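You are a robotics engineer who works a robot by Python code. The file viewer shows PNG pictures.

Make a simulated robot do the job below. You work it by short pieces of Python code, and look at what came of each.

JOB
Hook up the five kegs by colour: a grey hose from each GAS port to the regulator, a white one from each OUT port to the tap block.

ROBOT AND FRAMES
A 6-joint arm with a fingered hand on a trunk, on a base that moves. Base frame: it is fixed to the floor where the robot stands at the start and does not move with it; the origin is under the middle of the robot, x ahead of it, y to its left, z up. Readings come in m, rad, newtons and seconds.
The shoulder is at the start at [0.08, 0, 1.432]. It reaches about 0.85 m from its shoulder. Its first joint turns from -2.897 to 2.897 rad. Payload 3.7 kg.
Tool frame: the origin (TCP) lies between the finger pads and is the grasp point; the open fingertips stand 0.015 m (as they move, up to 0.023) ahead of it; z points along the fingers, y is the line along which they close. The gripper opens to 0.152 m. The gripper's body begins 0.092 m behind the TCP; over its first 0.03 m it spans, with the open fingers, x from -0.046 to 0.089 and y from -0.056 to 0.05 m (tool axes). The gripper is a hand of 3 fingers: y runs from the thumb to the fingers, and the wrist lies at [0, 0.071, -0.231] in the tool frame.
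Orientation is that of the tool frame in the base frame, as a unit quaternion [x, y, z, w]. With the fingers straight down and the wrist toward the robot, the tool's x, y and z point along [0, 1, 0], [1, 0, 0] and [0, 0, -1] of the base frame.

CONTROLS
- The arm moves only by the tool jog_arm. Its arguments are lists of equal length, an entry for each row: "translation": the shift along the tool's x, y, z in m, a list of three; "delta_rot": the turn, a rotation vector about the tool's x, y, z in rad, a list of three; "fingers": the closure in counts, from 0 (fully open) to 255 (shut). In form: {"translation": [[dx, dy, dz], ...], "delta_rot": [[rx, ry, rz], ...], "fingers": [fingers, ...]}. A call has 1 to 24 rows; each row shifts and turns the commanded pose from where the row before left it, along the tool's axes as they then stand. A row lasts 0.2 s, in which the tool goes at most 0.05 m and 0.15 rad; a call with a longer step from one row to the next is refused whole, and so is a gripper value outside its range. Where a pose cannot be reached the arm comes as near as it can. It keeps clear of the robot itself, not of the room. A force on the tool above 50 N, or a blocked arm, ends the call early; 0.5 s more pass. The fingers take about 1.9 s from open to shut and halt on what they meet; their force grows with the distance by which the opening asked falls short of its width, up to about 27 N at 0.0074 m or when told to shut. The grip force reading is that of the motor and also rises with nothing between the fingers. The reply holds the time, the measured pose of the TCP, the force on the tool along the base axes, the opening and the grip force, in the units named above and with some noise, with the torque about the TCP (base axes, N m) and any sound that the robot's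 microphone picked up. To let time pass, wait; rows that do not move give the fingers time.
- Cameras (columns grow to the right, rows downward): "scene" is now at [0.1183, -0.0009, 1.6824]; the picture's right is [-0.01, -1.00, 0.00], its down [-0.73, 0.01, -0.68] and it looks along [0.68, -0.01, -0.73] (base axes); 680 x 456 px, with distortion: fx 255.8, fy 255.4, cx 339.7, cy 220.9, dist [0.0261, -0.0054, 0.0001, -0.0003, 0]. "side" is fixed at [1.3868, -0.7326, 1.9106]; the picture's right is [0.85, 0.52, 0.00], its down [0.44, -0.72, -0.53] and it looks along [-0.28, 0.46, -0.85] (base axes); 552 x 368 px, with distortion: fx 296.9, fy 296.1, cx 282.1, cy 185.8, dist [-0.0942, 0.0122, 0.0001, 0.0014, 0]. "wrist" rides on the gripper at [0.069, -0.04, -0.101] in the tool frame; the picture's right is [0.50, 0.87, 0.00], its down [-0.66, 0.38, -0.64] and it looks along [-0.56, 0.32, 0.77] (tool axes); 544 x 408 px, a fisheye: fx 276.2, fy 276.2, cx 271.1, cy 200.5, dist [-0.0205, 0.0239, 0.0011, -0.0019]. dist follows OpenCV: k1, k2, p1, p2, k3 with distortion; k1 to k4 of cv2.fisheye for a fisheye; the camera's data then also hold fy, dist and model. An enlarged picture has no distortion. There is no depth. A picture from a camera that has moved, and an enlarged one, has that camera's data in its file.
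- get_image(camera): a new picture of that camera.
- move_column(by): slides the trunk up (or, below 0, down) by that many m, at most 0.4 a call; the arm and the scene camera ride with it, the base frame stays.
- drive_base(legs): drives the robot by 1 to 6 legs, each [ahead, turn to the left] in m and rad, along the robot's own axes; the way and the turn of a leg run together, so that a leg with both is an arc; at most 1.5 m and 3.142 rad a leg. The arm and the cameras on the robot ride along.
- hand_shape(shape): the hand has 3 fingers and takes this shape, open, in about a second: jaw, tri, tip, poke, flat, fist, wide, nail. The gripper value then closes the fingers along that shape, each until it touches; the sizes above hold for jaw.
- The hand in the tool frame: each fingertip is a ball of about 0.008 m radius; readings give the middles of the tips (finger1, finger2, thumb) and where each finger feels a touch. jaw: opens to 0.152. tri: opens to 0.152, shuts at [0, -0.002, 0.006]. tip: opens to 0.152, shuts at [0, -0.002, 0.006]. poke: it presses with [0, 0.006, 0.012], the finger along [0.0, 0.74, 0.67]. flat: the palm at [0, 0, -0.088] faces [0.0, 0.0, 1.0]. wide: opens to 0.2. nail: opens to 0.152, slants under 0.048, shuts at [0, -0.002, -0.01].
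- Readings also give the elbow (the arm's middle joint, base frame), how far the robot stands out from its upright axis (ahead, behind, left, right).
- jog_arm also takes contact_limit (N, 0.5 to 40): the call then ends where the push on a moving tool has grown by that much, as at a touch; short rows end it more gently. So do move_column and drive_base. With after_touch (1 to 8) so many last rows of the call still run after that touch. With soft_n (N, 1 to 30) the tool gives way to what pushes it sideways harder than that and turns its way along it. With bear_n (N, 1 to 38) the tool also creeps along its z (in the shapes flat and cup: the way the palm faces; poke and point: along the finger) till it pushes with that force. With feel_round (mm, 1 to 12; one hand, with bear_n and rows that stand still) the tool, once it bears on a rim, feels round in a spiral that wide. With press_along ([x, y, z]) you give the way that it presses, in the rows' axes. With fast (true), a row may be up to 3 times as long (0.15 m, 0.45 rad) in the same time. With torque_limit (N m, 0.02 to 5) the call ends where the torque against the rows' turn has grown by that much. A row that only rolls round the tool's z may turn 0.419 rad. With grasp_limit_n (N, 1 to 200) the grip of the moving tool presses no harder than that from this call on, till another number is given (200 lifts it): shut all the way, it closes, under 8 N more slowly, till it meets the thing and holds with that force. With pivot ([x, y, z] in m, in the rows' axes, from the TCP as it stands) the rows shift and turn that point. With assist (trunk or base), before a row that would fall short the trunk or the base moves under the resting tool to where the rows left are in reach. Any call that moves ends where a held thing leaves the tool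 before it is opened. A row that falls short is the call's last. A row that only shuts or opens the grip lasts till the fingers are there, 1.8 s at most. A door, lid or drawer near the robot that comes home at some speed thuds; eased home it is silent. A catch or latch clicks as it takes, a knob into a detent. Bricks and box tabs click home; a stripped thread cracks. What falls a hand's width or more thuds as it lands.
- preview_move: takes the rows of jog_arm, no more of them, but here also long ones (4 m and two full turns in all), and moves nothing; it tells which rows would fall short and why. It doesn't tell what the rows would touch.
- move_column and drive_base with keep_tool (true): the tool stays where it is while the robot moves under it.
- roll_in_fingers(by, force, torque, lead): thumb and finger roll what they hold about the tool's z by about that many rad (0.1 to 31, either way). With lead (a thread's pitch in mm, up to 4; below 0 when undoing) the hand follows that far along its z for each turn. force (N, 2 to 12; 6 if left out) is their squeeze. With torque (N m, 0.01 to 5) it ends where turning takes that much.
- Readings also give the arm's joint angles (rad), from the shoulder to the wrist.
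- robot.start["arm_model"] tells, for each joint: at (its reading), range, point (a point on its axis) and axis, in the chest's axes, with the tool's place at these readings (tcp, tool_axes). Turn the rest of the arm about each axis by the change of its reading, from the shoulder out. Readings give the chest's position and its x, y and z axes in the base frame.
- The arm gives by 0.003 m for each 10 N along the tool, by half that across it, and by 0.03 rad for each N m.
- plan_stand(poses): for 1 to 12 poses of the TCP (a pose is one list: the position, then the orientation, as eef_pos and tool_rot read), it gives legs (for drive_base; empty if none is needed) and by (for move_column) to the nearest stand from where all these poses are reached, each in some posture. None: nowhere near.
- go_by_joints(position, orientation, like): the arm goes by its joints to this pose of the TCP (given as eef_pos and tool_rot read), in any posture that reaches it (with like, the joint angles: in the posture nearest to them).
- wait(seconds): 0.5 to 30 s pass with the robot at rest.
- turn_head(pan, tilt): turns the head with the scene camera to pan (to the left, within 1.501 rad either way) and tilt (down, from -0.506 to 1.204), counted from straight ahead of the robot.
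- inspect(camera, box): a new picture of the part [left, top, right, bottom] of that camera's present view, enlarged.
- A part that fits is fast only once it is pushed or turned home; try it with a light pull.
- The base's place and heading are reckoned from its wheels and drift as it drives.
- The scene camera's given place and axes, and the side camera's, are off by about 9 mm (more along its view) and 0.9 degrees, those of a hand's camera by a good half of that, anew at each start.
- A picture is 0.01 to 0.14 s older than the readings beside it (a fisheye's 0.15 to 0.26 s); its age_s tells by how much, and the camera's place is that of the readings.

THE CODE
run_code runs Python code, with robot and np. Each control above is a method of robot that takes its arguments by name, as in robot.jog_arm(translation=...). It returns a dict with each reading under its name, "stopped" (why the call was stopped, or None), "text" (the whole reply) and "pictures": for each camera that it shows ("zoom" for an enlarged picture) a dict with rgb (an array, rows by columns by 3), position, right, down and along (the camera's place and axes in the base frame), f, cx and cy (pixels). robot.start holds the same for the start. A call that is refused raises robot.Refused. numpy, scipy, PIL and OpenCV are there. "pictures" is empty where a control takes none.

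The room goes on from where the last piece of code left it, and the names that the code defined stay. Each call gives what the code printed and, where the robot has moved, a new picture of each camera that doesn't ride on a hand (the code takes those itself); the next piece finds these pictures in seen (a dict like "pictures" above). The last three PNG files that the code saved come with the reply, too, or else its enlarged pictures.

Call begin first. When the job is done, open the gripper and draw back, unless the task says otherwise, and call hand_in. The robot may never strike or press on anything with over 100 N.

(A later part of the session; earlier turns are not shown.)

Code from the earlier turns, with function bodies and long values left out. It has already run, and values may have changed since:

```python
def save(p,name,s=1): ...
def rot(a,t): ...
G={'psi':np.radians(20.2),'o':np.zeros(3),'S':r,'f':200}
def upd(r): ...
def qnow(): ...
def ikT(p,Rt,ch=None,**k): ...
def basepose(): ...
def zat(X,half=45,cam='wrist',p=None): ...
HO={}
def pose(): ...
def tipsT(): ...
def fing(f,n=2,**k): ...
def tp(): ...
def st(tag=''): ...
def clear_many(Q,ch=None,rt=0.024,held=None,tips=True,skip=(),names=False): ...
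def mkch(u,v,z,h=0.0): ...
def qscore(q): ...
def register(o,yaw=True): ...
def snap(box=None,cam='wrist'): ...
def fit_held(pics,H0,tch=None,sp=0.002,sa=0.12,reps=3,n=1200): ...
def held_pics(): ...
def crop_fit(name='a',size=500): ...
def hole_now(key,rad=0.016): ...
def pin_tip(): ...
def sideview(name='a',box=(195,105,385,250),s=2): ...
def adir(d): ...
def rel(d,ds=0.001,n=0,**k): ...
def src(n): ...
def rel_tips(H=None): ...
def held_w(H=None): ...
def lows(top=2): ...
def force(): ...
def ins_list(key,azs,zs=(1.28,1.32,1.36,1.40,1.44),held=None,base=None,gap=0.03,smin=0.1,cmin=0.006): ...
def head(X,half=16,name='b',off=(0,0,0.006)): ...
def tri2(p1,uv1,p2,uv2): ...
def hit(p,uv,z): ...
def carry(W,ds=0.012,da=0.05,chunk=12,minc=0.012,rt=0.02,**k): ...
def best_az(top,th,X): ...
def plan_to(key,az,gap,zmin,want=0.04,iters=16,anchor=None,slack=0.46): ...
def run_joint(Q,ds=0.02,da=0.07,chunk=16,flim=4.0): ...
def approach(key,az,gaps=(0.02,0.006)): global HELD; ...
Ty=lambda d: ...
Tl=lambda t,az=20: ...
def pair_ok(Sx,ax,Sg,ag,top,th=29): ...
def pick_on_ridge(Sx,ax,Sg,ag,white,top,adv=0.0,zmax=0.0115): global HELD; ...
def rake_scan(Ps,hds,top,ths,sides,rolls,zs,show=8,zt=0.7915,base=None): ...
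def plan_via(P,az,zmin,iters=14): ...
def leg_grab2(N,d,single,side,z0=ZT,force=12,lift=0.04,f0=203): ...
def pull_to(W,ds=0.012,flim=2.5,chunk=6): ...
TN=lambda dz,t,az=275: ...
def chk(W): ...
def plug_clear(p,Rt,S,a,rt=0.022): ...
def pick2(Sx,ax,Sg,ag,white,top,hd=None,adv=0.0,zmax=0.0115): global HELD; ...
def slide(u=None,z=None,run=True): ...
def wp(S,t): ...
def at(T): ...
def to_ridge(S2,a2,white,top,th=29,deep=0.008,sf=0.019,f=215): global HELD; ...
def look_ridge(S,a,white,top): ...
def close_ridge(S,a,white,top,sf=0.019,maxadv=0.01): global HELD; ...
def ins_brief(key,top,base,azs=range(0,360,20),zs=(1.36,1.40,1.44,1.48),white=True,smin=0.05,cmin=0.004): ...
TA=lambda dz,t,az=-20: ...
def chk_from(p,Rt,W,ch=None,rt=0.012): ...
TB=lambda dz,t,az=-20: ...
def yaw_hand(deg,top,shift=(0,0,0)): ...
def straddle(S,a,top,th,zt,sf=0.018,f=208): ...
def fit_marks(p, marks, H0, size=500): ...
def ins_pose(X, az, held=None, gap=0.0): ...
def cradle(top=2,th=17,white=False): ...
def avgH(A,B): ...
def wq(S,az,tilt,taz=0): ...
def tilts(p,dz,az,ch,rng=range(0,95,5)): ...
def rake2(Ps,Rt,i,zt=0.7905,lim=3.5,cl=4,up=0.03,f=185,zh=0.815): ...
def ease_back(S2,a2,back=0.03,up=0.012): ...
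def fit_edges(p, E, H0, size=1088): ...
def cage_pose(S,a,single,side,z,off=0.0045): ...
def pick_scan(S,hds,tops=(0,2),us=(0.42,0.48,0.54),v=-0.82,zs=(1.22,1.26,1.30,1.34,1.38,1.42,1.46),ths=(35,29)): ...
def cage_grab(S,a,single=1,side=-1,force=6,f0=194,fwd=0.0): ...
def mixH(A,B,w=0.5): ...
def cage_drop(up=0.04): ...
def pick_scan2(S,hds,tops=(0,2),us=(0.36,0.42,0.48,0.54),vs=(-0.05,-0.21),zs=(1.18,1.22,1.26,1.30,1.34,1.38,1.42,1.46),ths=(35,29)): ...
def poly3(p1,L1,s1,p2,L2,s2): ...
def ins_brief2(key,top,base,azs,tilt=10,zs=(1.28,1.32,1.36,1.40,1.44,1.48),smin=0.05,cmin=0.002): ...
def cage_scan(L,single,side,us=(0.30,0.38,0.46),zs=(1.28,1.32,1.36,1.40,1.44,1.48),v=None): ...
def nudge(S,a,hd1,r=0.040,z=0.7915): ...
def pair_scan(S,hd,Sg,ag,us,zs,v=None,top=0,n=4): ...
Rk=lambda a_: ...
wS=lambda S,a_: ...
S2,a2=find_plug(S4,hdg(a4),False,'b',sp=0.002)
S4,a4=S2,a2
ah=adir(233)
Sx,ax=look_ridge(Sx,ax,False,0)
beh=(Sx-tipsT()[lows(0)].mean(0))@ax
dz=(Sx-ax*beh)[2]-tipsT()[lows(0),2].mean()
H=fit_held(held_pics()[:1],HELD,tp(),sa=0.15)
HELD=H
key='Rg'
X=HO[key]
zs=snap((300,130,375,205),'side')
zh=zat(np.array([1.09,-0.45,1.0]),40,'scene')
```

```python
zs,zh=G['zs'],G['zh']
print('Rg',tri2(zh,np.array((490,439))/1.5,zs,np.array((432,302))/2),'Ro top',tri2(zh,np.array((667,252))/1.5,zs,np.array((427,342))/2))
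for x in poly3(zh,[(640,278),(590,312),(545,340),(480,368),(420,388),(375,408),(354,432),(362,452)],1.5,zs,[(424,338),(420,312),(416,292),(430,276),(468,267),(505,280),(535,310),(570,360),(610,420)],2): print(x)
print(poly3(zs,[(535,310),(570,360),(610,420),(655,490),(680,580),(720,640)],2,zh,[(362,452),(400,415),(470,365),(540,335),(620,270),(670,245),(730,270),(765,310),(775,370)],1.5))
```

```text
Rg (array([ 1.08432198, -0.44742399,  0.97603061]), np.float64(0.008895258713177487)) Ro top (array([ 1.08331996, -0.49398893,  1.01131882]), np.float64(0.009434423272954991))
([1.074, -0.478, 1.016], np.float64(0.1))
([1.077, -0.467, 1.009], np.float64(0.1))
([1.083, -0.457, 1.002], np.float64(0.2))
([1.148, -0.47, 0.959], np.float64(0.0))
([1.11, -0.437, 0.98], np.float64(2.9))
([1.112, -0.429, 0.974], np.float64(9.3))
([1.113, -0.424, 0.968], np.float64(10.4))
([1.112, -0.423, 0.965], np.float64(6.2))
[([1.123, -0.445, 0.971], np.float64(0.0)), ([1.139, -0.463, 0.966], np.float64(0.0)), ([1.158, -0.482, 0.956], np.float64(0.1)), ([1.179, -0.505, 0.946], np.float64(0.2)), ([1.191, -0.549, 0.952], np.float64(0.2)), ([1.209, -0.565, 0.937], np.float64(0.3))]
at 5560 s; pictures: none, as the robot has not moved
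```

```python
Rk=lambda a_: ins_pose(X,np.radians(a_))[1]
wS=lambda S,a_: (np.array(S)-Rk(a_)@HELD['S'],Rk(a_))
G['R0']=pose()[1]; G['R1']=Rk(285)
S0,a0=held_w()
ok=carry([wp(S0+[0.0,0.02,0.025],0.05),wp((0.78,-0.22,0.86),0.2),wp((0.81,-0.14,0.89),0.35)])
slide(z=1.32)
ok=carry([wp((0.85,-0.10,0.94),0.65)])
slide(z=1.48,u=0.40)
ok=carry([wp((0.90,-0.08,1.02),0.85)])
sideview('b',(215,40,375,190),1.8); print(qnow().round(2))
```

```text
19 (0.026, 'table', 'ttip', 0) ([[-0.01, 0.61, 1.56, -0.6, -1.84, 2.64], [-0.1, 0.74, 1.58, -0.36, -1.98, 2.7]], 'q2min', np.float64(0.53))
carried z 0.9019 tipz [0.9045 0.8961 0.8914] r [0.0127 0.0149 0.0142] tz [0.0052 0.0046 0.0054] [True, True, True] chord 15.2 0.0147 19.0 [-0.1, -0.3, -0.9]
slide (0.1197, 'table', 'tm', 0) [-0.1   0.58  1.38 -0.34 -1.64  2.83]
slid z 0.9018 tipz [0.9043 0.896  0.8919] r [0.0127 0.0149 0.0127] tz [0.0052 0.0046 0.0054] [True, True, True] chord 16.1 0.0147 18.7 [0.3, 0.8, 0.0]
[ 0.276 -0.086  0.023] [ 0.279 -0.087  1.317] [-0.0002 -0.0001 -0.0001]
10 (0.1057, 'table', 'ttip', 0) ([[-0.02, 0.63, 1.49, -0.01, -1.73, 2.74], [0.04, 0.68, 1.5, 0.21, -1.76, 2.71]], 'q2min', np.float64(0.59))
carried z 0.9552 tipz [0.9517 0.9514 0.9476] r [0.0127 0.013  0.0144] tz [0.0052 0.0054 0.0044] [True, True, True] chord 13.8 0.0146 19.1 [-0.2, -0.1, 0.0]
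slide (0.1807, 'red', 'tm', 0) [ 0.06  0.17  1.7   0.21 -1.46  2.63]
slid z 0.9559 tipz [0.9525 0.9521 0.9483] r [0.0127 0.013  0.0144] tz [0.0052 0.0054 0.0044] [True, True, True] chord 13.8 0.0145 18.8 [-0.8, 0.0, -0.1]
[ 0.407 -0.082  0.015] [ 0.406 -0.085  1.479] [ 0.0034 -0.0013  0.0007]
8 (0.1676, 'table', 'ttip', 0) ([[0.15, 0.28, 1.73, 0.45, -1.61, 2.57], [0.19, 0.36, 1.71, 0.6, -1.67, 2.56]], 'q2min', np.float64(0.2))
carried z 1.0368 tipz [1.0297 1.0337 1.032 ] r [0.0127 0.0126 0.0144] tz [0.0052 0.0057 0.0044] [True, True, True] chord 14.9 0.0145 18.9 [0.0, 0.2, -0.3]
[ 0.2   0.36  1.71  0.6  -1.67  2.56]
at 5581 s; pictures: scene, side, b.png
```

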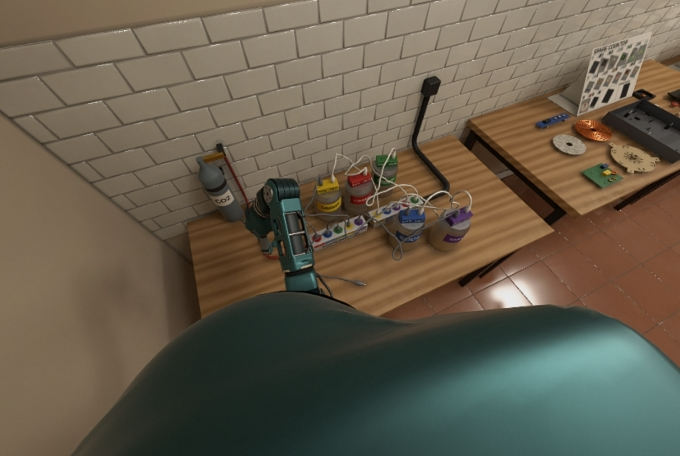

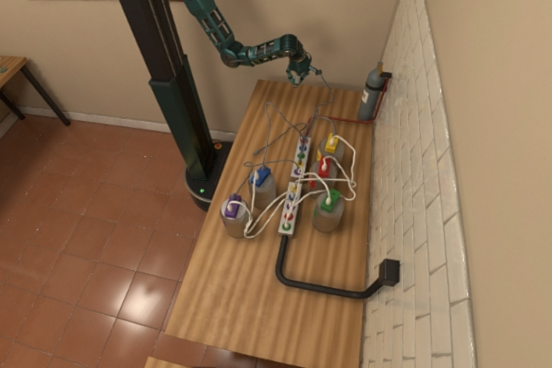

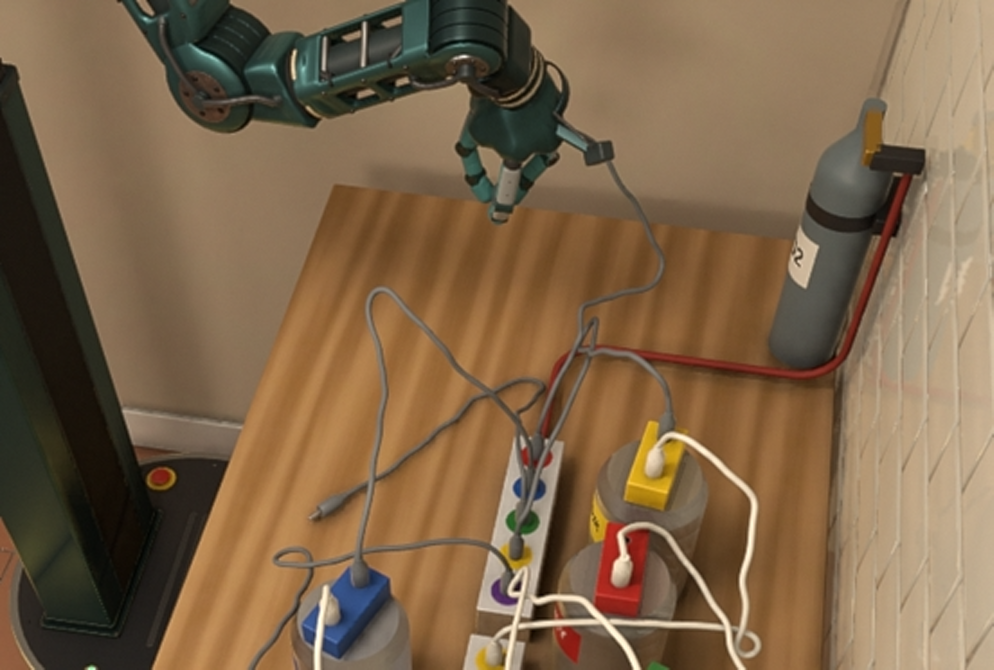

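```python
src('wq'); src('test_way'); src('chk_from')
b=basepose()
for S_,azs in (((0.99,-0.14,1.10),(240,255)),((1.02,-0.25,1.15),(235,250)),((1.05,-0.38,1.12),(230,245)),((1.05,-0.44,1.05),(230,240))):
    for az_ in azs:
        for t in (0,15):
            row=[]
            for u in (0.407,0.49,0.57):
                Rt=rot(adir(-30+90),np.radians(-t))@Rk(az_); p=np.array(S_)-Rt@HELD['S']; ch=mkch(u,b[1],1.48); Q=[q for q in ikT(p,Rt,ch) if q[4]<0]
                row.append((round(float(qscore(Q[0])),2),Q[0][[1,2,4,5]].round(1).tolist()) if Q else None)
            print(S_,az_,t,row)
```

```text
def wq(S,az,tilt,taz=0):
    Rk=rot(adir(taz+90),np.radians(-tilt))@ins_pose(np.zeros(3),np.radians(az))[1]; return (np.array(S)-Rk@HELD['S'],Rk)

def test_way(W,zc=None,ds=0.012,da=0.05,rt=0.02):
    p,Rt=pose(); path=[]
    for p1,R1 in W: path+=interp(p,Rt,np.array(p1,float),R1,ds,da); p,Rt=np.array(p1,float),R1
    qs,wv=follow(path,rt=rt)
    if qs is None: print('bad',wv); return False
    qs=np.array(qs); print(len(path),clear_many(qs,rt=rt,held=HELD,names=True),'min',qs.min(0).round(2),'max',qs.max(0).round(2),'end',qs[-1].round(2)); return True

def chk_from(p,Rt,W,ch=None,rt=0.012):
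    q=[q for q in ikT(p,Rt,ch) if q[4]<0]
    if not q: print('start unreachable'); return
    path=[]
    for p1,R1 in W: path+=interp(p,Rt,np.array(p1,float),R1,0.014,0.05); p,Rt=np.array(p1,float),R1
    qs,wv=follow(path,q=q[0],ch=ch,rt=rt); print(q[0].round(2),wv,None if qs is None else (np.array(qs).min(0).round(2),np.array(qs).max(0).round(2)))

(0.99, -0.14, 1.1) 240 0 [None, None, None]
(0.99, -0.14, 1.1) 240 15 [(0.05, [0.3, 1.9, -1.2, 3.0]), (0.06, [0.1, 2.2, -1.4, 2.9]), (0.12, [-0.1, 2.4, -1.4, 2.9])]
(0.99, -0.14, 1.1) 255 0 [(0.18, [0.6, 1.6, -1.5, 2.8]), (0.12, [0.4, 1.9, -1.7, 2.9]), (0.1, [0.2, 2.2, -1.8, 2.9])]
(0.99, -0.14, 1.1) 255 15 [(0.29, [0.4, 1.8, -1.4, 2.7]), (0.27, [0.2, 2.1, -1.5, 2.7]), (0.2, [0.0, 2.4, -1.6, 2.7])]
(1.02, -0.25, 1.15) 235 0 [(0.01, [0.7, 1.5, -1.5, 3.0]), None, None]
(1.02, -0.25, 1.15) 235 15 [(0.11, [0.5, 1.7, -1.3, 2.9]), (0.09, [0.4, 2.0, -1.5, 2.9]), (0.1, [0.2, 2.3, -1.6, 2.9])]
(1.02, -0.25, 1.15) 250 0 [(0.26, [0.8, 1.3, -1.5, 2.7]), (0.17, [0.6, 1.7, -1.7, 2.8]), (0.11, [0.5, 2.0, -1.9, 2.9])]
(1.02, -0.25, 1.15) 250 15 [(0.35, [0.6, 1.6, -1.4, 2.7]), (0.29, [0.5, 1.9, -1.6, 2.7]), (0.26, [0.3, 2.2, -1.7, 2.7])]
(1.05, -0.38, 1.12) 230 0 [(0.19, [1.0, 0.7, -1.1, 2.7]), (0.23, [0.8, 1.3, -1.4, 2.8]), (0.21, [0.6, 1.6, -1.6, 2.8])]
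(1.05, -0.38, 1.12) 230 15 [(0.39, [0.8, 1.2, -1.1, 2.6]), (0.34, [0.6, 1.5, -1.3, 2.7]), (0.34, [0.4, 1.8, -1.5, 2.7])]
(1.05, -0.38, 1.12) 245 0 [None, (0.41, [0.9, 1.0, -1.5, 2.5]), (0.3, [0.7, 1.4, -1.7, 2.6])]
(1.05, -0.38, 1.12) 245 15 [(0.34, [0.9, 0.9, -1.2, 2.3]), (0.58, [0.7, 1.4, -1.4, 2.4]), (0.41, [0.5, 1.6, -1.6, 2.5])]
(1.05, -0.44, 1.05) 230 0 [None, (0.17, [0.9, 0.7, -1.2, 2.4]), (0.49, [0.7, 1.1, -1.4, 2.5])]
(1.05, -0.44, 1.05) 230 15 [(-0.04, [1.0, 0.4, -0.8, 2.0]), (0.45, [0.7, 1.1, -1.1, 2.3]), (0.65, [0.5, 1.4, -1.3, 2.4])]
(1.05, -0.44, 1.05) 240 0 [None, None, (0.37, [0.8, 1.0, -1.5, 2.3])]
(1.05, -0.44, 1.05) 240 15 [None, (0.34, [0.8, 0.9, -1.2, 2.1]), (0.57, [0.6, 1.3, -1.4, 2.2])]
at 5581 s; pictures: none, as the robot has not moved
```

```python
ok=carry([wq((0.98,-0.12,1.10),262,12,-30),wq((1.01,-0.22,1.16),254,15,-30)])
slide(u=0.56)
A=snap((240,40,385,200),'side')['rgb']
ok=carry([wq((1.04,-0.36,1.15),240,12,-30),wq((1.055,-0.43,1.08),232,3,-30)])
save(np.hstack([A,snap((240,40,385,200),'side')['rgb']]),'b',1.4)
X2=hole_now(key); save(G['hz'],'a'); save(snap(),'c',1.4)
```

```text
20 (0.1883, 'plugYg', 'f1tip', 19) ([[0.35, 0.46, 1.78, 0.69, -1.49, 2.69], [0.5, 0.62, 1.68, 0.73, -1.51, 2.69]], 'q2min', np.float64(0.37))
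carried z 1.176 tipz [1.1677 1.172  1.1764] r [0.0127 0.012  0.0144] tz [0.0052 0.0036 0.0044] [True, True, True] chord 13.4 0.0144 18.9 [0.1, 0.0, -0.1]
slide (0.2073, 'plugYg', 'f1m', 0) [ 0.73  0.34  2.22  0.92 -1.8   2.78]
slid z 1.1762 tipz [1.1679 1.1722 1.1766] r [0.0127 0.012  0.0144] tz [0.0052 0.0036 0.0044] [True, True, True] chord 12.5 0.0144 18.9 [-0.5, 0.6, -0.6]
[ 0.561 -0.082  0.02 ] [ 0.561 -0.082  1.478] [0.0021 0.0018 0.0003]
22 (0.0851, 'plugRo', 'f1tip', 21) ([[0.92, 0.53, 1.82, 0.9, -1.66, 2.68], [0.97, 0.69, 1.25, 0.81, -1.44, 2.54]], 'q2min', np.float64(0.36))
carried z 1.0968 tipz [1.0874 1.0953 1.0952] r [0.0127 0.012  0.0144] tz [0.0052 0.0036 0.0044] [True, True, True] chord 13.1 0.0144 18.9 [1.0, -0.3, -0.2]
hole not seen
at 5601 s; pictures: scene, side, b.png, a.png, c.png
```

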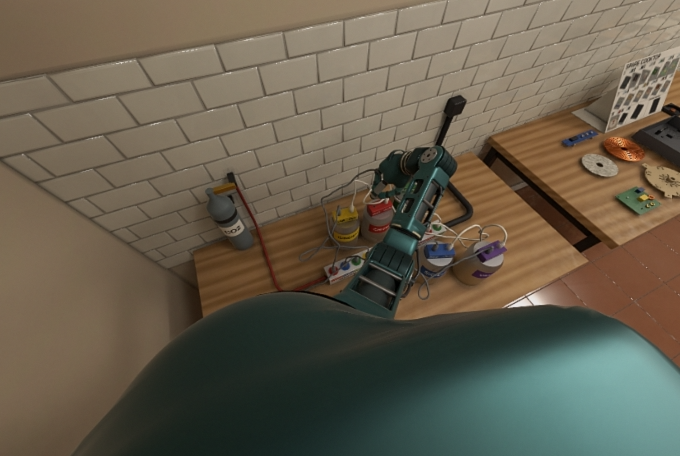

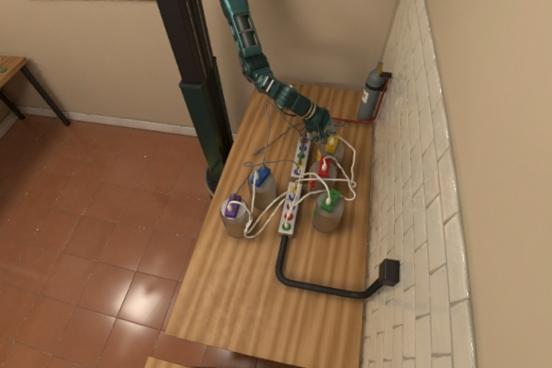

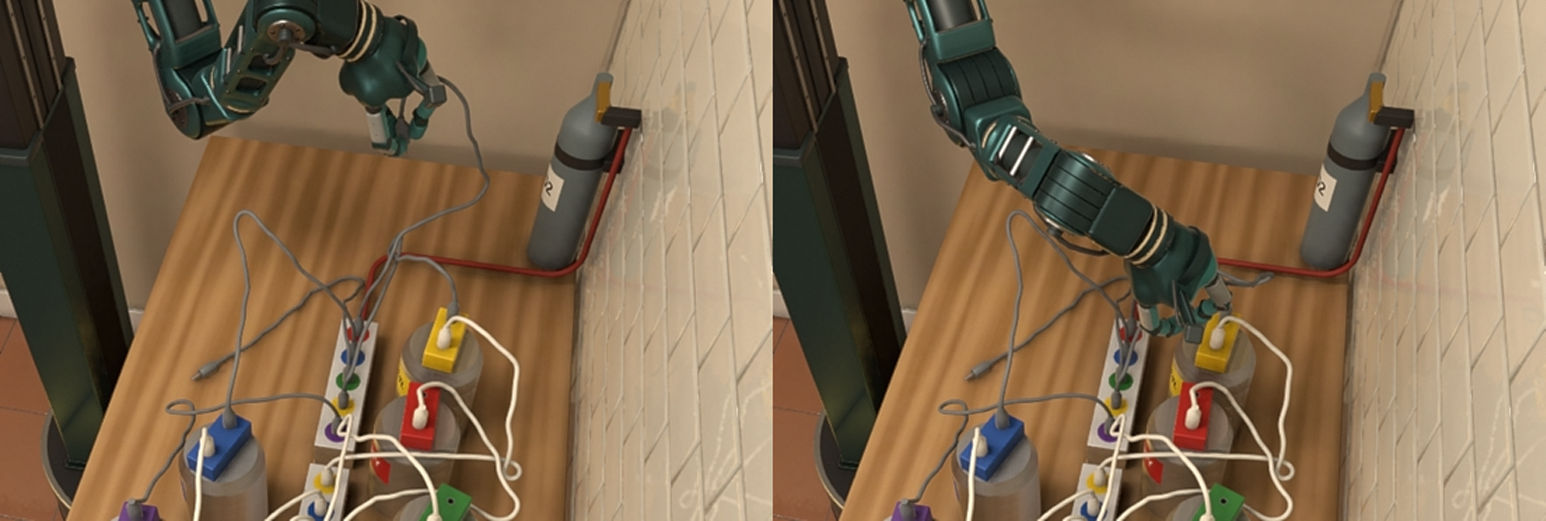

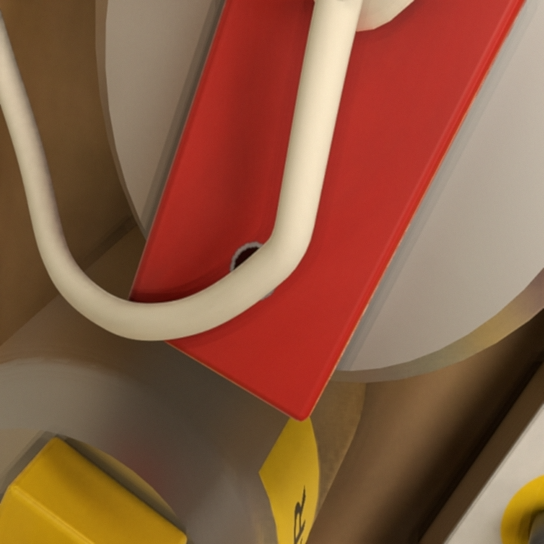

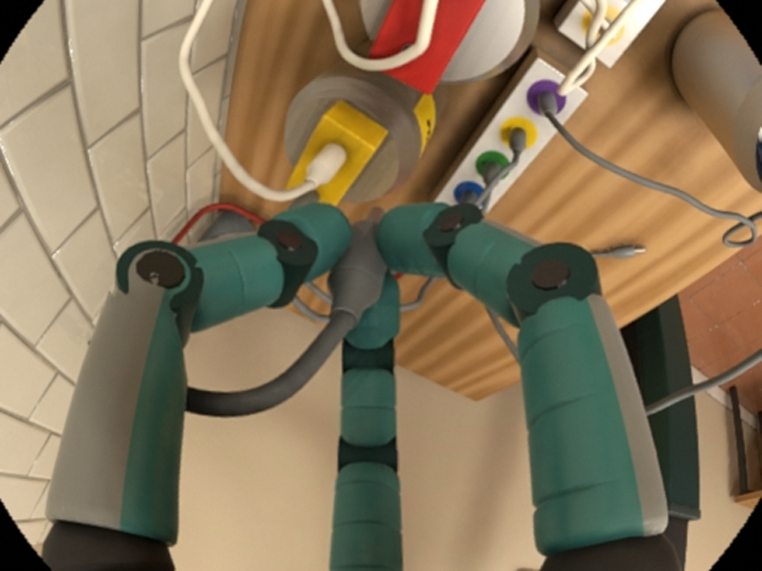

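```python
hz=G['hz']; X2=hit(hz,(254.5,268),X[2]); print((X2-X)*1000, 'corners',hit(hz,(303,420),X[2]).round(4),hit(hz,(128,318),X[2]).round(4))
zs=G['zs']
for x in poly3(hz,[(335,20),(318,110),(300,200),(290,245),(250,285),(200,313),(150,321),(100,310),(55,260),(25,170),(0,70)],1,zs,[(424,338),(420,312),(416,292),(430,276),(468,267),(505,280),(535,310),(570,360),(610,420)],2): print(x)
H1=fit_held(held_pics()[:1],HELD,tp(),sa=0.12); rel_tips(H1); crop_fit('a')
```

```text
[ 1.95086038 -2.18463419  0.        ] corners [ 1.0626 -0.4352  0.9748] [ 1.0999 -0.4354  0.9748]
([1.074, -0.501, 1.048], np.float64(0.0))
([1.08, -0.48, 0.99], np.float64(0.0))
([1.074, -0.478, 1.017], np.float64(0.0))
([1.077, -0.462, 0.985], np.float64(0.0))
([1.078, -0.461, 1.003], np.float64(0.1))
([1.085, -0.451, 0.995], np.float64(0.0))
([1.093, -0.445, 0.992], np.float64(0.0))
([1.105, -0.435, 0.977], np.float64(0.1))
([1.123, -0.426, 0.949], np.float64(0.0))
([1.173, -0.393, 0.834], np.float64(0.4))
([1.167, -0.428, 0.882], np.float64(0.4))
held [ 2.2 -0.8 15.4] [0.196 0.096 0.976] th 12.6 score 0.491 off []
tips (behind shoulder, left, up) mm [[7.5, -1.1, 13.2], [13.2, -12.2, -4.3], [12.4, 11.0, -5.8]]
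at 5601 s; pictures: a.png
```

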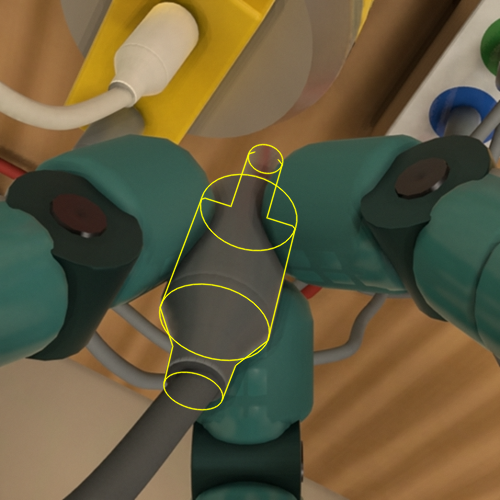

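```python
register({key:X2}); HELD=H1
def pinw(P,az_):
    return ins_pose(np.array(P),np.radians(az_),gap=0)
az=217
W=[pinw((1.052,-0.445,1.03),222),pinw((1.052,-0.452,0.985),az),pinw((1.054,-0.453,0.980),az),pinw((1.112,-0.455,0.980),az),pinw((1.118,-0.459,0.966),az),pinw((1.135,-0.468,0.962),az)]
for i in range(len(W)):
    Q=[q for q in ikT(*W[i]) if q[4]<0]; print(i,[(q.round(2).tolist(),clear_many(q[None],rt=0.016,tips=False,names=True)[:3]) for q in Q])
ok=carry(W[:3],ds=0.008,minc=0.003,rt=0.016,contact_limit=3)
save(snap(),'a',1.3); sideview('b',(300,130,375,205),1.6); head(np.array([1.09,-0.46,0.99]),25,'c')
```

```text
registered 1 shift [ 2.  -2.2] yaw 0.0 res 0.0
0 [([0.91, 0.64, 1.27, 0.56, -1.3, 2.66], (0.0811, 'plugRo', 'tm'))]
1 [([0.91, 0.61, 1.15, 0.53, -1.13, 2.66], (0.0356, 'plugRo', 'tm'))]
2 [([0.91, 0.62, 1.12, 0.54, -1.11, 2.64], (0.0311, 'plugRo', 'tm'))]
3 [([0.82, 0.8, 0.77, 0.54, -0.92, 2.62], (0.0147, 'plugRo', 'f1m'))]
4 [([0.82, 0.87, 0.57, 0.6, -0.82, 2.54], (-0.001, 'plugRo', 'f1m'))]
5 []
12 (0.021, 'plugRo', 'tk2', 11) ([[0.91, 0.63, 1.23, 0.55, -1.25, 2.66], [0.91, 0.62, 1.12, 0.54, -1.11, 2.64]], 'q2min', np.float64(0.61))
carried z 1.0104 tipz [1.0026 1.0083 1.006 ] r [0.0126 0.012  0.0142] tz [0.0052 0.0036 0.0057] [True, True, True] chord 13.3 0.0139 18.7 [0.4, 0.2, -0.3]
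at 5606 s; pictures: scene, side, a.png, b.png, c.png
```

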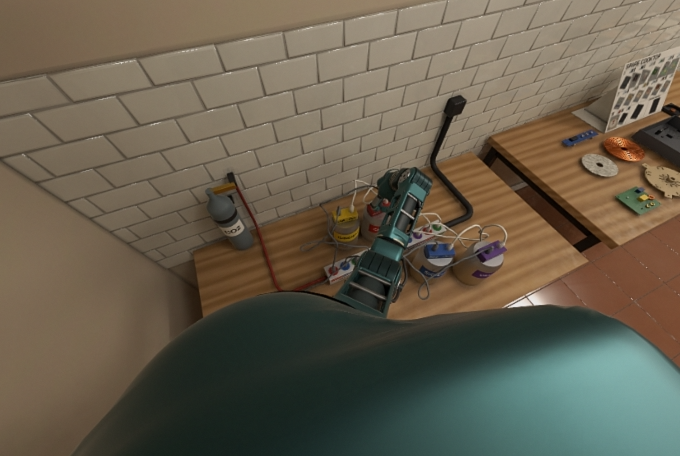

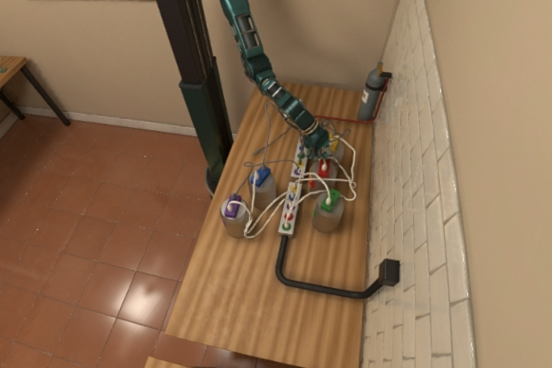

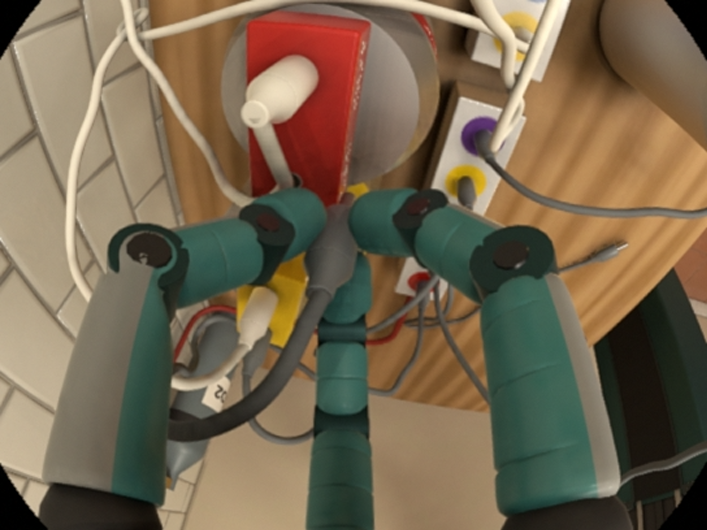

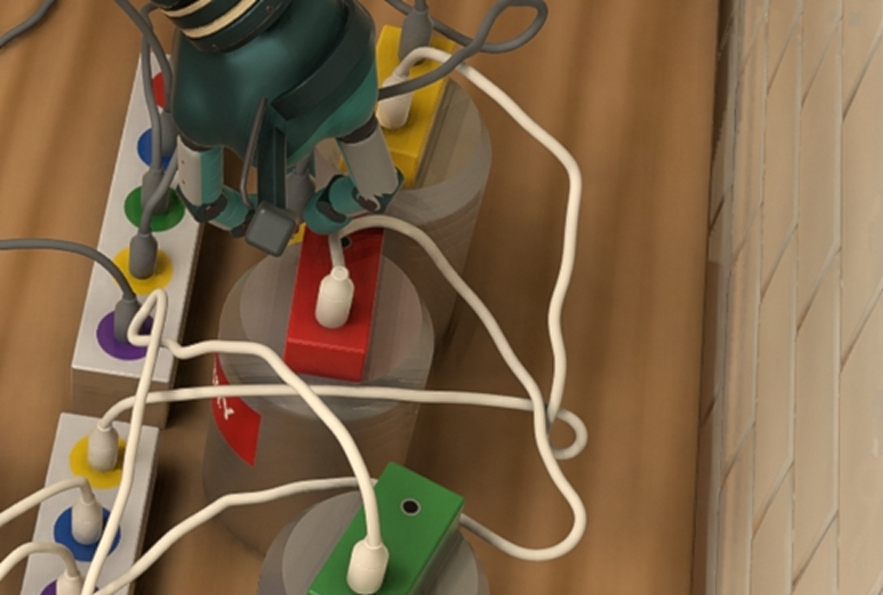

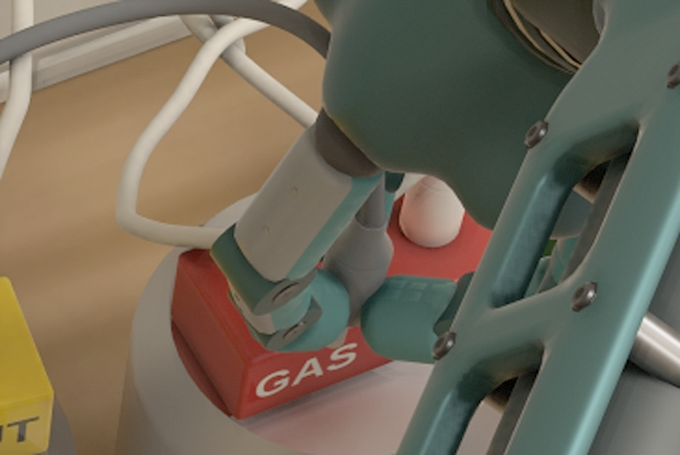

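```python
slide(z=1.41)
ims=[];hs=[]
for P in ((1.082,-0.453,0.980),(1.112,-0.452,0.980),(1.120,-0.453,0.968)):
    ok=carry([pinw(P,az)],ds=0.005,minc=0.001,rt=0.016,contact_limit=2.5)
    ims.append(snap([110,0,370,260])['rgb']); hs.append(snap((305,140,365,190),'side')['rgb'])
    if not ok: break
save(np.hstack(ims),'a'); save(np.hstack(hs),'b')
```

```text
slide (0.031, 'plugRo', 'tm', 0) [ 0.91  0.66  1.31  0.5  -1.31  2.76]
slid z 1.01 tipz [1.0022 1.0078 1.0056] r [0.0126 0.012  0.0142] tz [0.0052 0.0036 0.0057] [True, True, True] chord 13.4 0.0145 18.8 [0.2, 1.0, -0.6]
[ 0.559 -0.08   0.02 ] [ 0.56  -0.08   1.412] [ 0.0011  0.0007 -0.0004]
6 (0.0182, 'kegR', 'f1tip', 3) ([[0.88, 0.69, 1.24, 0.49, -1.26, 2.77], [0.86, 0.71, 1.2, 0.48, -1.24, 2.77]], 'q2min', np.float64(0.66))
carried z 1.0118 tipz [1.004  1.0097 1.0074] r [0.0126 0.012  0.0142] tz [0.0052 0.0036 0.0057] [True, True, True] chord 13.1 0.0145 19.0 [0.5, 0.5, 0.4]
7 (0.0101, 'plugRo', 'f1k2', 6) ([[0.84, 0.75, 1.12, 0.47, -1.2, 2.78], [0.82, 0.78, 1.05, 0.46, -1.16, 2.78]], 'q2min', np.float64(0.72))
carried z 1.0101 tipz [1.0023 1.0079 1.0058] r [0.0126 0.012  0.0142] tz [0.0052 0.0036 0.0057] [True, True, True] chord 13.8 0.0141 19.2 [-0.7, 0.1, 0.6]
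3 (0.0034, 'plugRo', 'f1m', 2) ([[0.81, 0.79, 1.0, 0.47, -1.11, 2.76], [0.81, 0.8, 0.96, 0.47, -1.09, 2.75]], 'q2min', np.float64(0.79))
carried z 0.998 tipz [0.9902 0.9959 0.9937] r [0.0126 0.012  0.0142] tz [0.0052 0.0036 0.0057] [True, True, True] chord 13.4 0.0146 18.8 [0.4, 0.0, -1.4]
at 5615 s; pictures: scene, side, a.png, b.png
```

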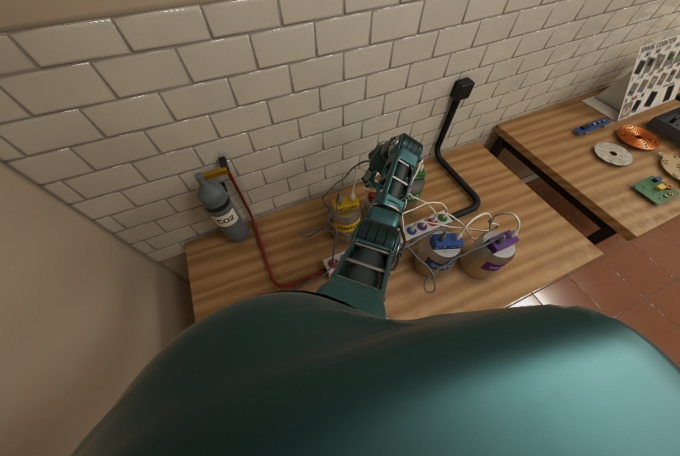

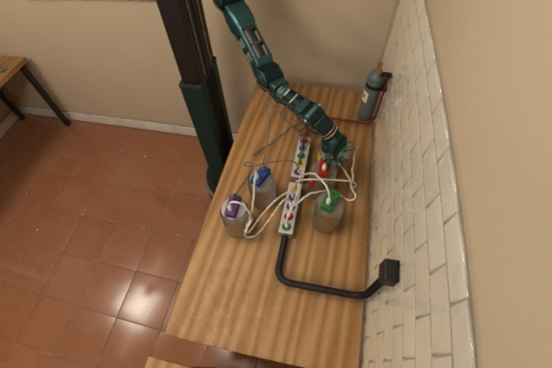

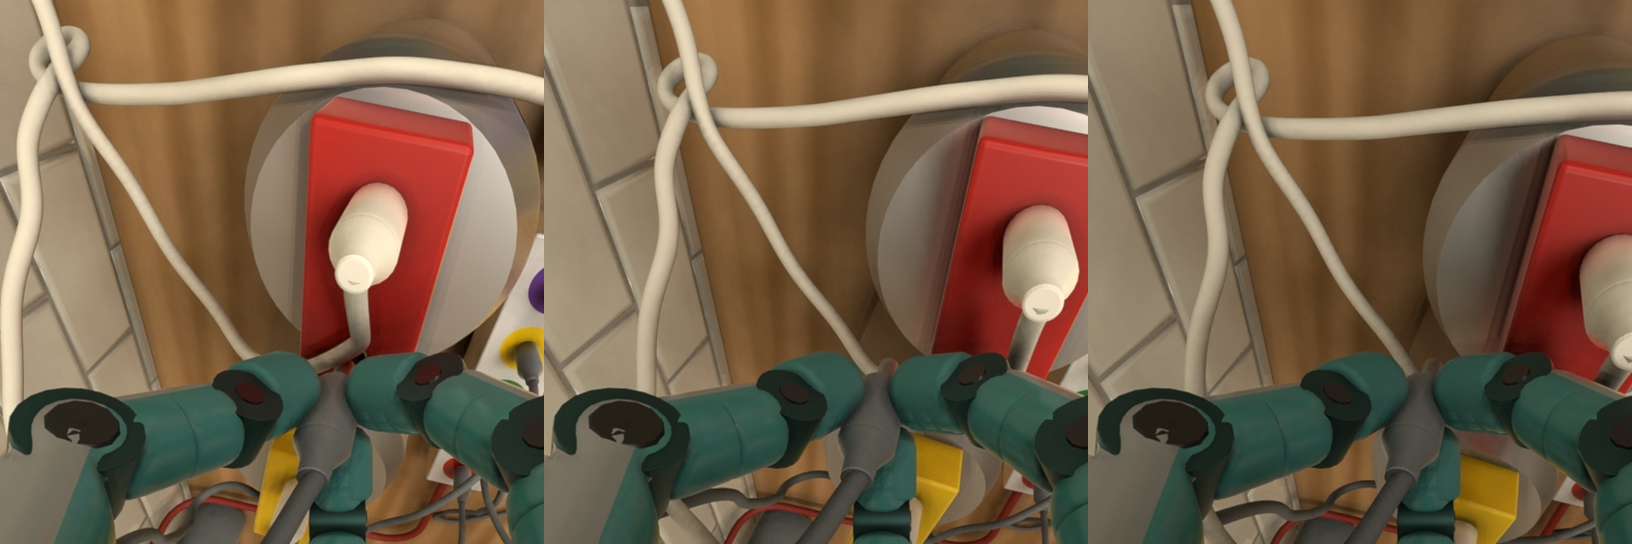

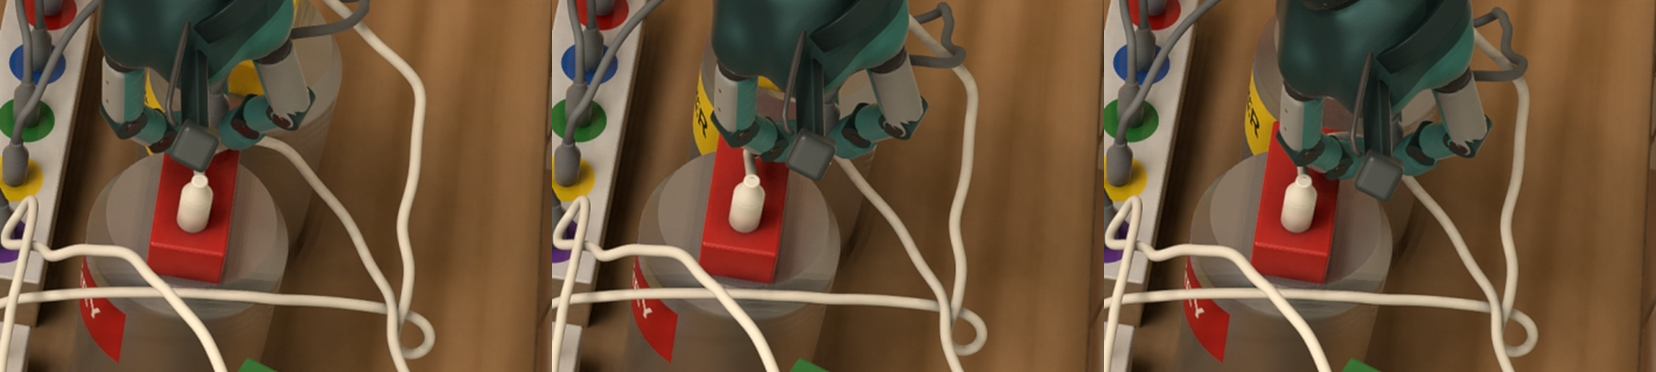

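```python
ok=carry([pinw((1.122,-0.450,1.005),az),pinw((1.085,-0.440,1.012),az),pinw((1.055,-0.440,1.012),az)],ds=0.008,minc=0.001,rt=0.016,contact_limit=3)
w1=zat(np.array([1.09,-0.465,0.985]),70); G['w1']=w1; save(w1,'a',1.5)
ok=carry([pinw((1.02,-0.42,1.03),225)],ds=0.008,minc=0.001,rt=0.016)
w2=zat(np.array([1.09,-0.465,0.985]),60); G['w2']=w2; save(w2,'b',1.5)
G['zh']=zat(np.array([1.09,-0.46,0.99]),25,'scene'); save(G['zh'],'c',1.4)
```

```text
14 (0.0085, 'plugRo', 'f1k2', 0) ([[0.83, 0.75, 1.23, 0.45, -1.29, 2.84], [0.89, 0.65, 1.43, 0.47, -1.41, 2.84]], 'q2min', np.float64(0.65))
carried z 1.042 tipz [1.0342 1.0399 1.0391] r [0.0126 0.012  0.0147] tz [0.0052 0.0036 0.0044] [True, True, True] chord 12.3 0.0145 18.7 [0.9, 0.8, 0.1]
6 (0.0518, 'plugRo', 'ttip', 0) ([[0.92, 0.62, 1.55, 0.54, -1.53, 2.78], [0.94, 0.61, 1.6, 0.58, -1.59, 2.76]], 'q2min', np.float64(0.61))
carried z 1.061 tipz [1.0532 1.0588 1.0572] r [0.0126 0.012  0.0132] tz [0.0052 0.0036 0.0052] [True, True, True] chord 13.4 0.0144 18.9 [-1.1, 0.9, -0.9]
at 5623 s; pictures: scene, side, a.png, b.png, c.png
```

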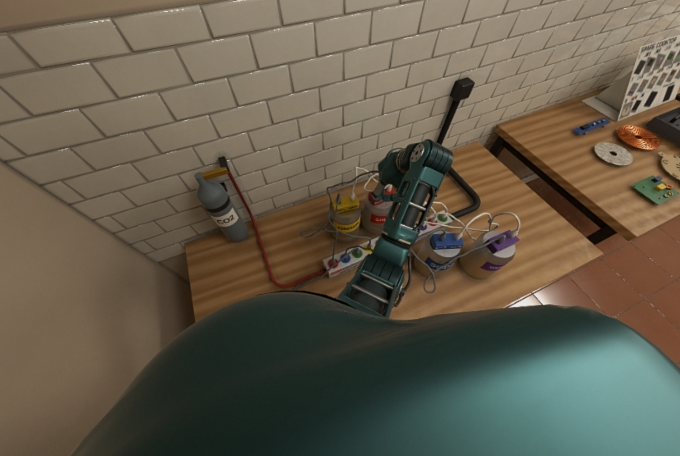

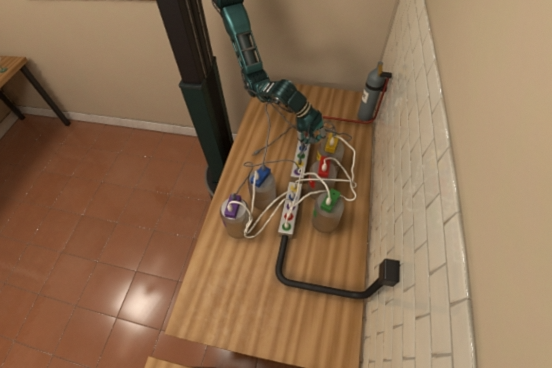

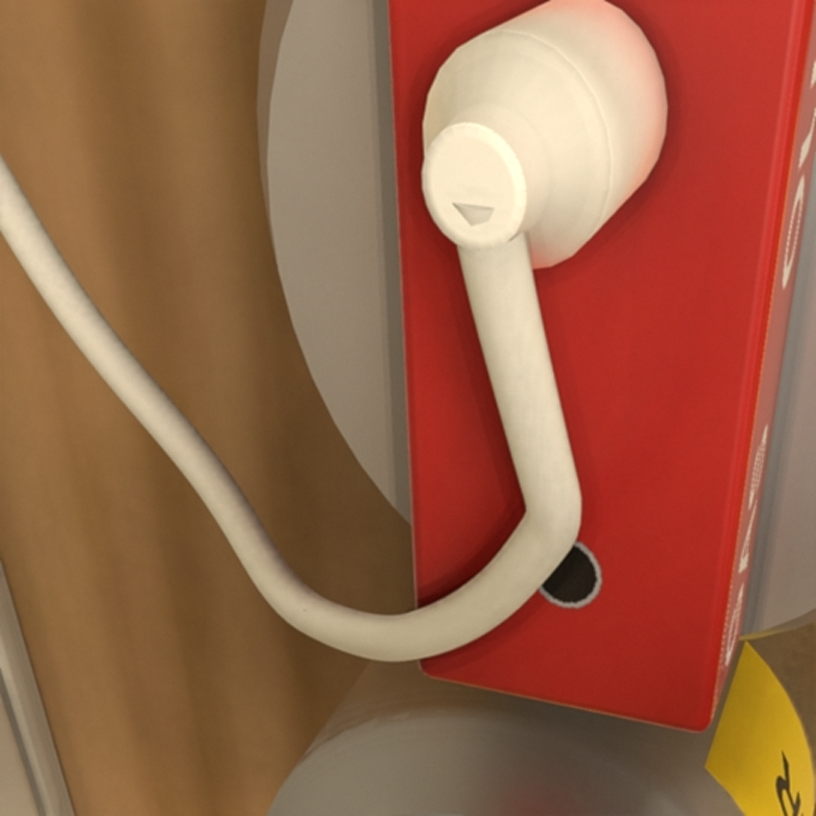

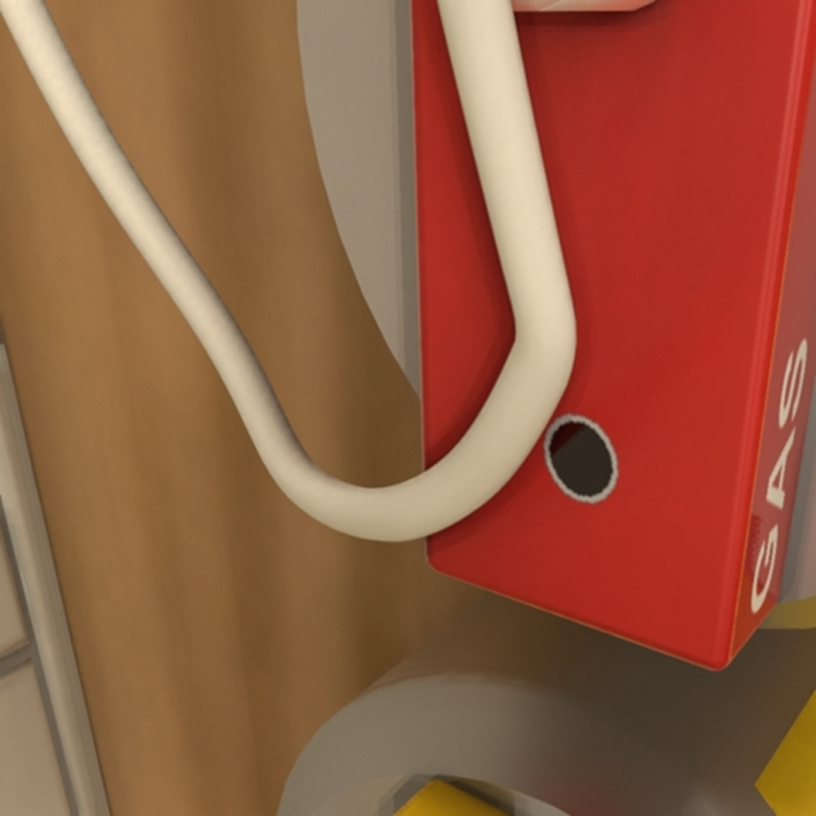

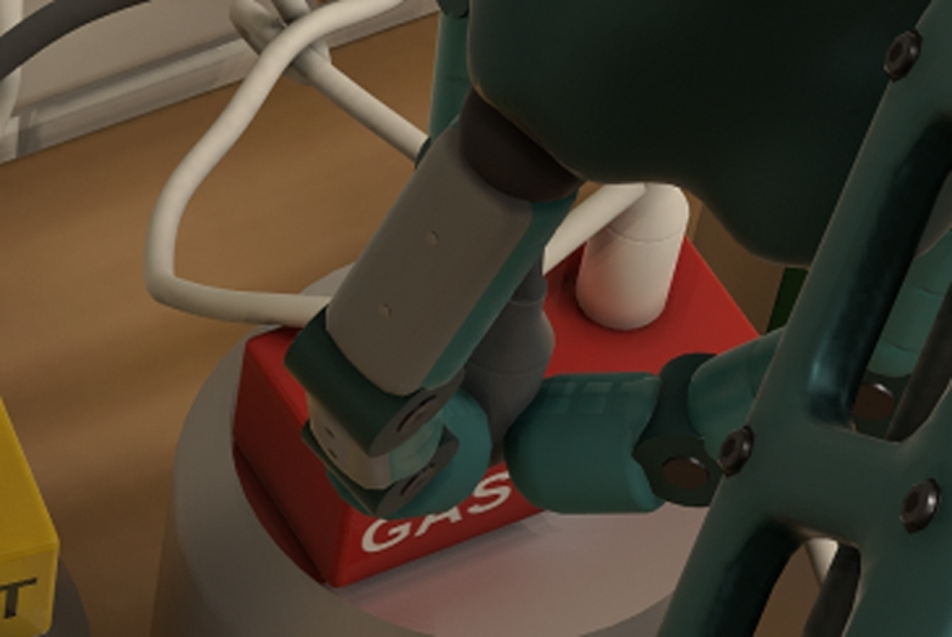

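```python
w1,w2=G['w1'],G['w2']
print('hole',tri2(w1,np.array((569,574))/1.5,w2,np.array((581,458))/1.5),hit(w1,np.array((569,574))/1.5,X[2]),hit(w2,np.array((581,458))/1.5,X[2]))
print('kink',tri2(w1,np.array((552,518))/1.5,w2,np.array((546,345))/1.5))
for x in poly3(w1,[(510,330),(535,440),(552,518),(500,580),(440,625),(385,637),(330,622),(280,580),(220,500),(130,385)],1.5,w2,[(475,0),(510,170),(546,345),(505,430),(450,490),(390,514),(330,500),(285,465),(235,365),(140,220),(25,10)],1.5): print(x)
print(w1['position'],w2['position'])
```

```text
hole (array([ 1.0798869 , -0.4504826 ,  0.97409926]), np.float64(0.00022280455759201477)) [ 1.07962249 -0.45092002  0.97480342] [ 1.07973032 -0.45064341  0.97480342]
kink (array([ 1.0775228 , -0.4649918 ,  0.99165729]), np.float64(6.63188796638071e-05))
([1.079, -0.485, 1.001], np.float64(0.0))
([1.078, -0.475, 0.997], np.float64(0.0))
([1.078, -0.465, 0.992], np.float64(0.1))
([1.086, -0.453, 0.984], np.float64(0.0))
([1.095, -0.444, 0.979], np.float64(0.1))
([1.105, -0.437, 0.972], np.float64(0.1))
([1.115, -0.433, 0.965], np.float64(0.1))
([1.132, -0.426, 0.945], np.float64(0.0))
([1.134, -0.442, 0.955], np.float64(0.0))
([1.155, -0.447, 0.936], np.float64(0.0))
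[ 1.04403271 -0.52478835  1.12140598] [ 1.01939864 -0.5060594   1.14078112]
at 5623 s; pictures: none, as the robot has not moved
```

```python
az=212
H1=fit_held(held_pics()[:1],HELD,tp(),sa=0.08); HELD=mixH(HELD,H1,0.6)
ok=carry([pinw((1.055,-0.452,1.005),az),pinw((1.0665,-0.459,0.984),az)],ds=0.006,minc=0.001,rt=0.016,contact_limit=3)
for i in range(10):
    r=upd(robot.move_column(by=-0.0012)); F,_=force()
    if F[2]>1.2: break
zt=pin_tip()[2]; print('touch',zt,F.round(1))
upd(robot.move_column(by=0.0022)); F,_=force(); print(pin_tip().round(4),F.round(1))
p0,R0=pose(); ims=[]; hs=[]
for d in ((0.016,-0.001,0),(0.032,-0.001,0),(0.046,0.0,0),(0.054,0.002,-0.006)):
    ok=carry([(p0+d,R0)],ds=0.004,minc=-0.001,rt=0.016,contact_limit=2.0)
    ims.append(snap([110,0,370,260])['rgb']); hs.append(snap((305,140,365,190),'side')['rgb'])
    if not ok: break
save(np.hstack(ims),'a',0.8); save(np.hstack(hs),'b',0.8)
```

```text
held [ 1.9 -1.4 14.9] [0.142 0.076 0.987] th 9.3 score 0.496 off []
14 (0.0158, 'plugRo', 'ttip', 13) ([[0.88, 0.64, 1.44, 0.41, -1.39, 2.88], [0.87, 0.67, 1.3, 0.39, -1.27, 2.86]], 'q2min', np.float64(0.61))
carried z 1.0142 tipz [1.0068 1.0119 1.0102] r [0.0126 0.012  0.0132] tz [0.0052 0.0036 0.0052] [True, True, True] chord 12.3 0.0144 18.7 [-0.3, 0.3, 0.2]
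touch 0.9743465484930766 [ 0.1 -0.1  3.7]
[ 1.0664 -0.4585  0.9748] [-0.5 -0.1  0.3]
5 (0.0132, 'kegR', 'f1tip', 2) ([[0.85, 0.7, 1.25, 0.38, -1.24, 2.87], [0.84, 0.72, 1.22, 0.38, -1.23, 2.87]], 'q2min', np.float64(0.68))
carried z 1.0056 tipz [0.999  1.0031 1.001 ] r [0.0119 0.0098 0.0151] tz [0.0045 0.0036 0.0059] [True, True, True] chord 12.9 0.0144 27.0 [0.2, -0.2, -0.1]
5 (0.0082, 'plugRo', 'f1k2', 4) ([[0.83, 0.74, 1.17, 0.37, -1.2, 2.88], [0.82, 0.75, 1.14, 0.37, -1.18, 2.88]], 'q2min', np.float64(0.72))
carried z 1.0044 tipz [0.9977 1.0019 0.9998] r [0.0119 0.0098 0.0151] tz [0.0045 0.0036 0.0059] [True, True, True] chord 13.7 0.0144 27.4 [-0.8, 0.6, -0.1]
4 (0.0051, 'plugRo', 'f1k2', 3) ([[0.81, 0.78, 1.09, 0.36, -1.15, 2.89], [0.8, 0.79, 1.07, 0.36, -1.14, 2.89]], 'q2min', np.float64(0.76))
carried z 1.0053 tipz [0.9986 1.0028 1.0007] r [0.0119 0.0098 0.0151] tz [0.0045 0.0036 0.0059] [True, True, True] chord 13.3 0.0143 26.8 [0.3, 0.1, -0.4]
3 (0.004, 'plugRo', 'f1k2', 0) ([[0.79, 0.8, 1.04, 0.36, -1.12, 2.89], [0.79, 0.8, 1.02, 0.36, -1.11, 2.89]], 'q2min', np.float64(0.79))
carried z 0.9985 tipz [0.9919 0.9961 0.994 ] r [0.0119 0.0098 0.0151] tz [0.0045 0.0036 0.0059] [True, True, True] chord 13.9 0.0143 27.1 [0.5, 0.3, -0.5]
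at 5648 s; pictures: scene, side, a.png, b.png
```

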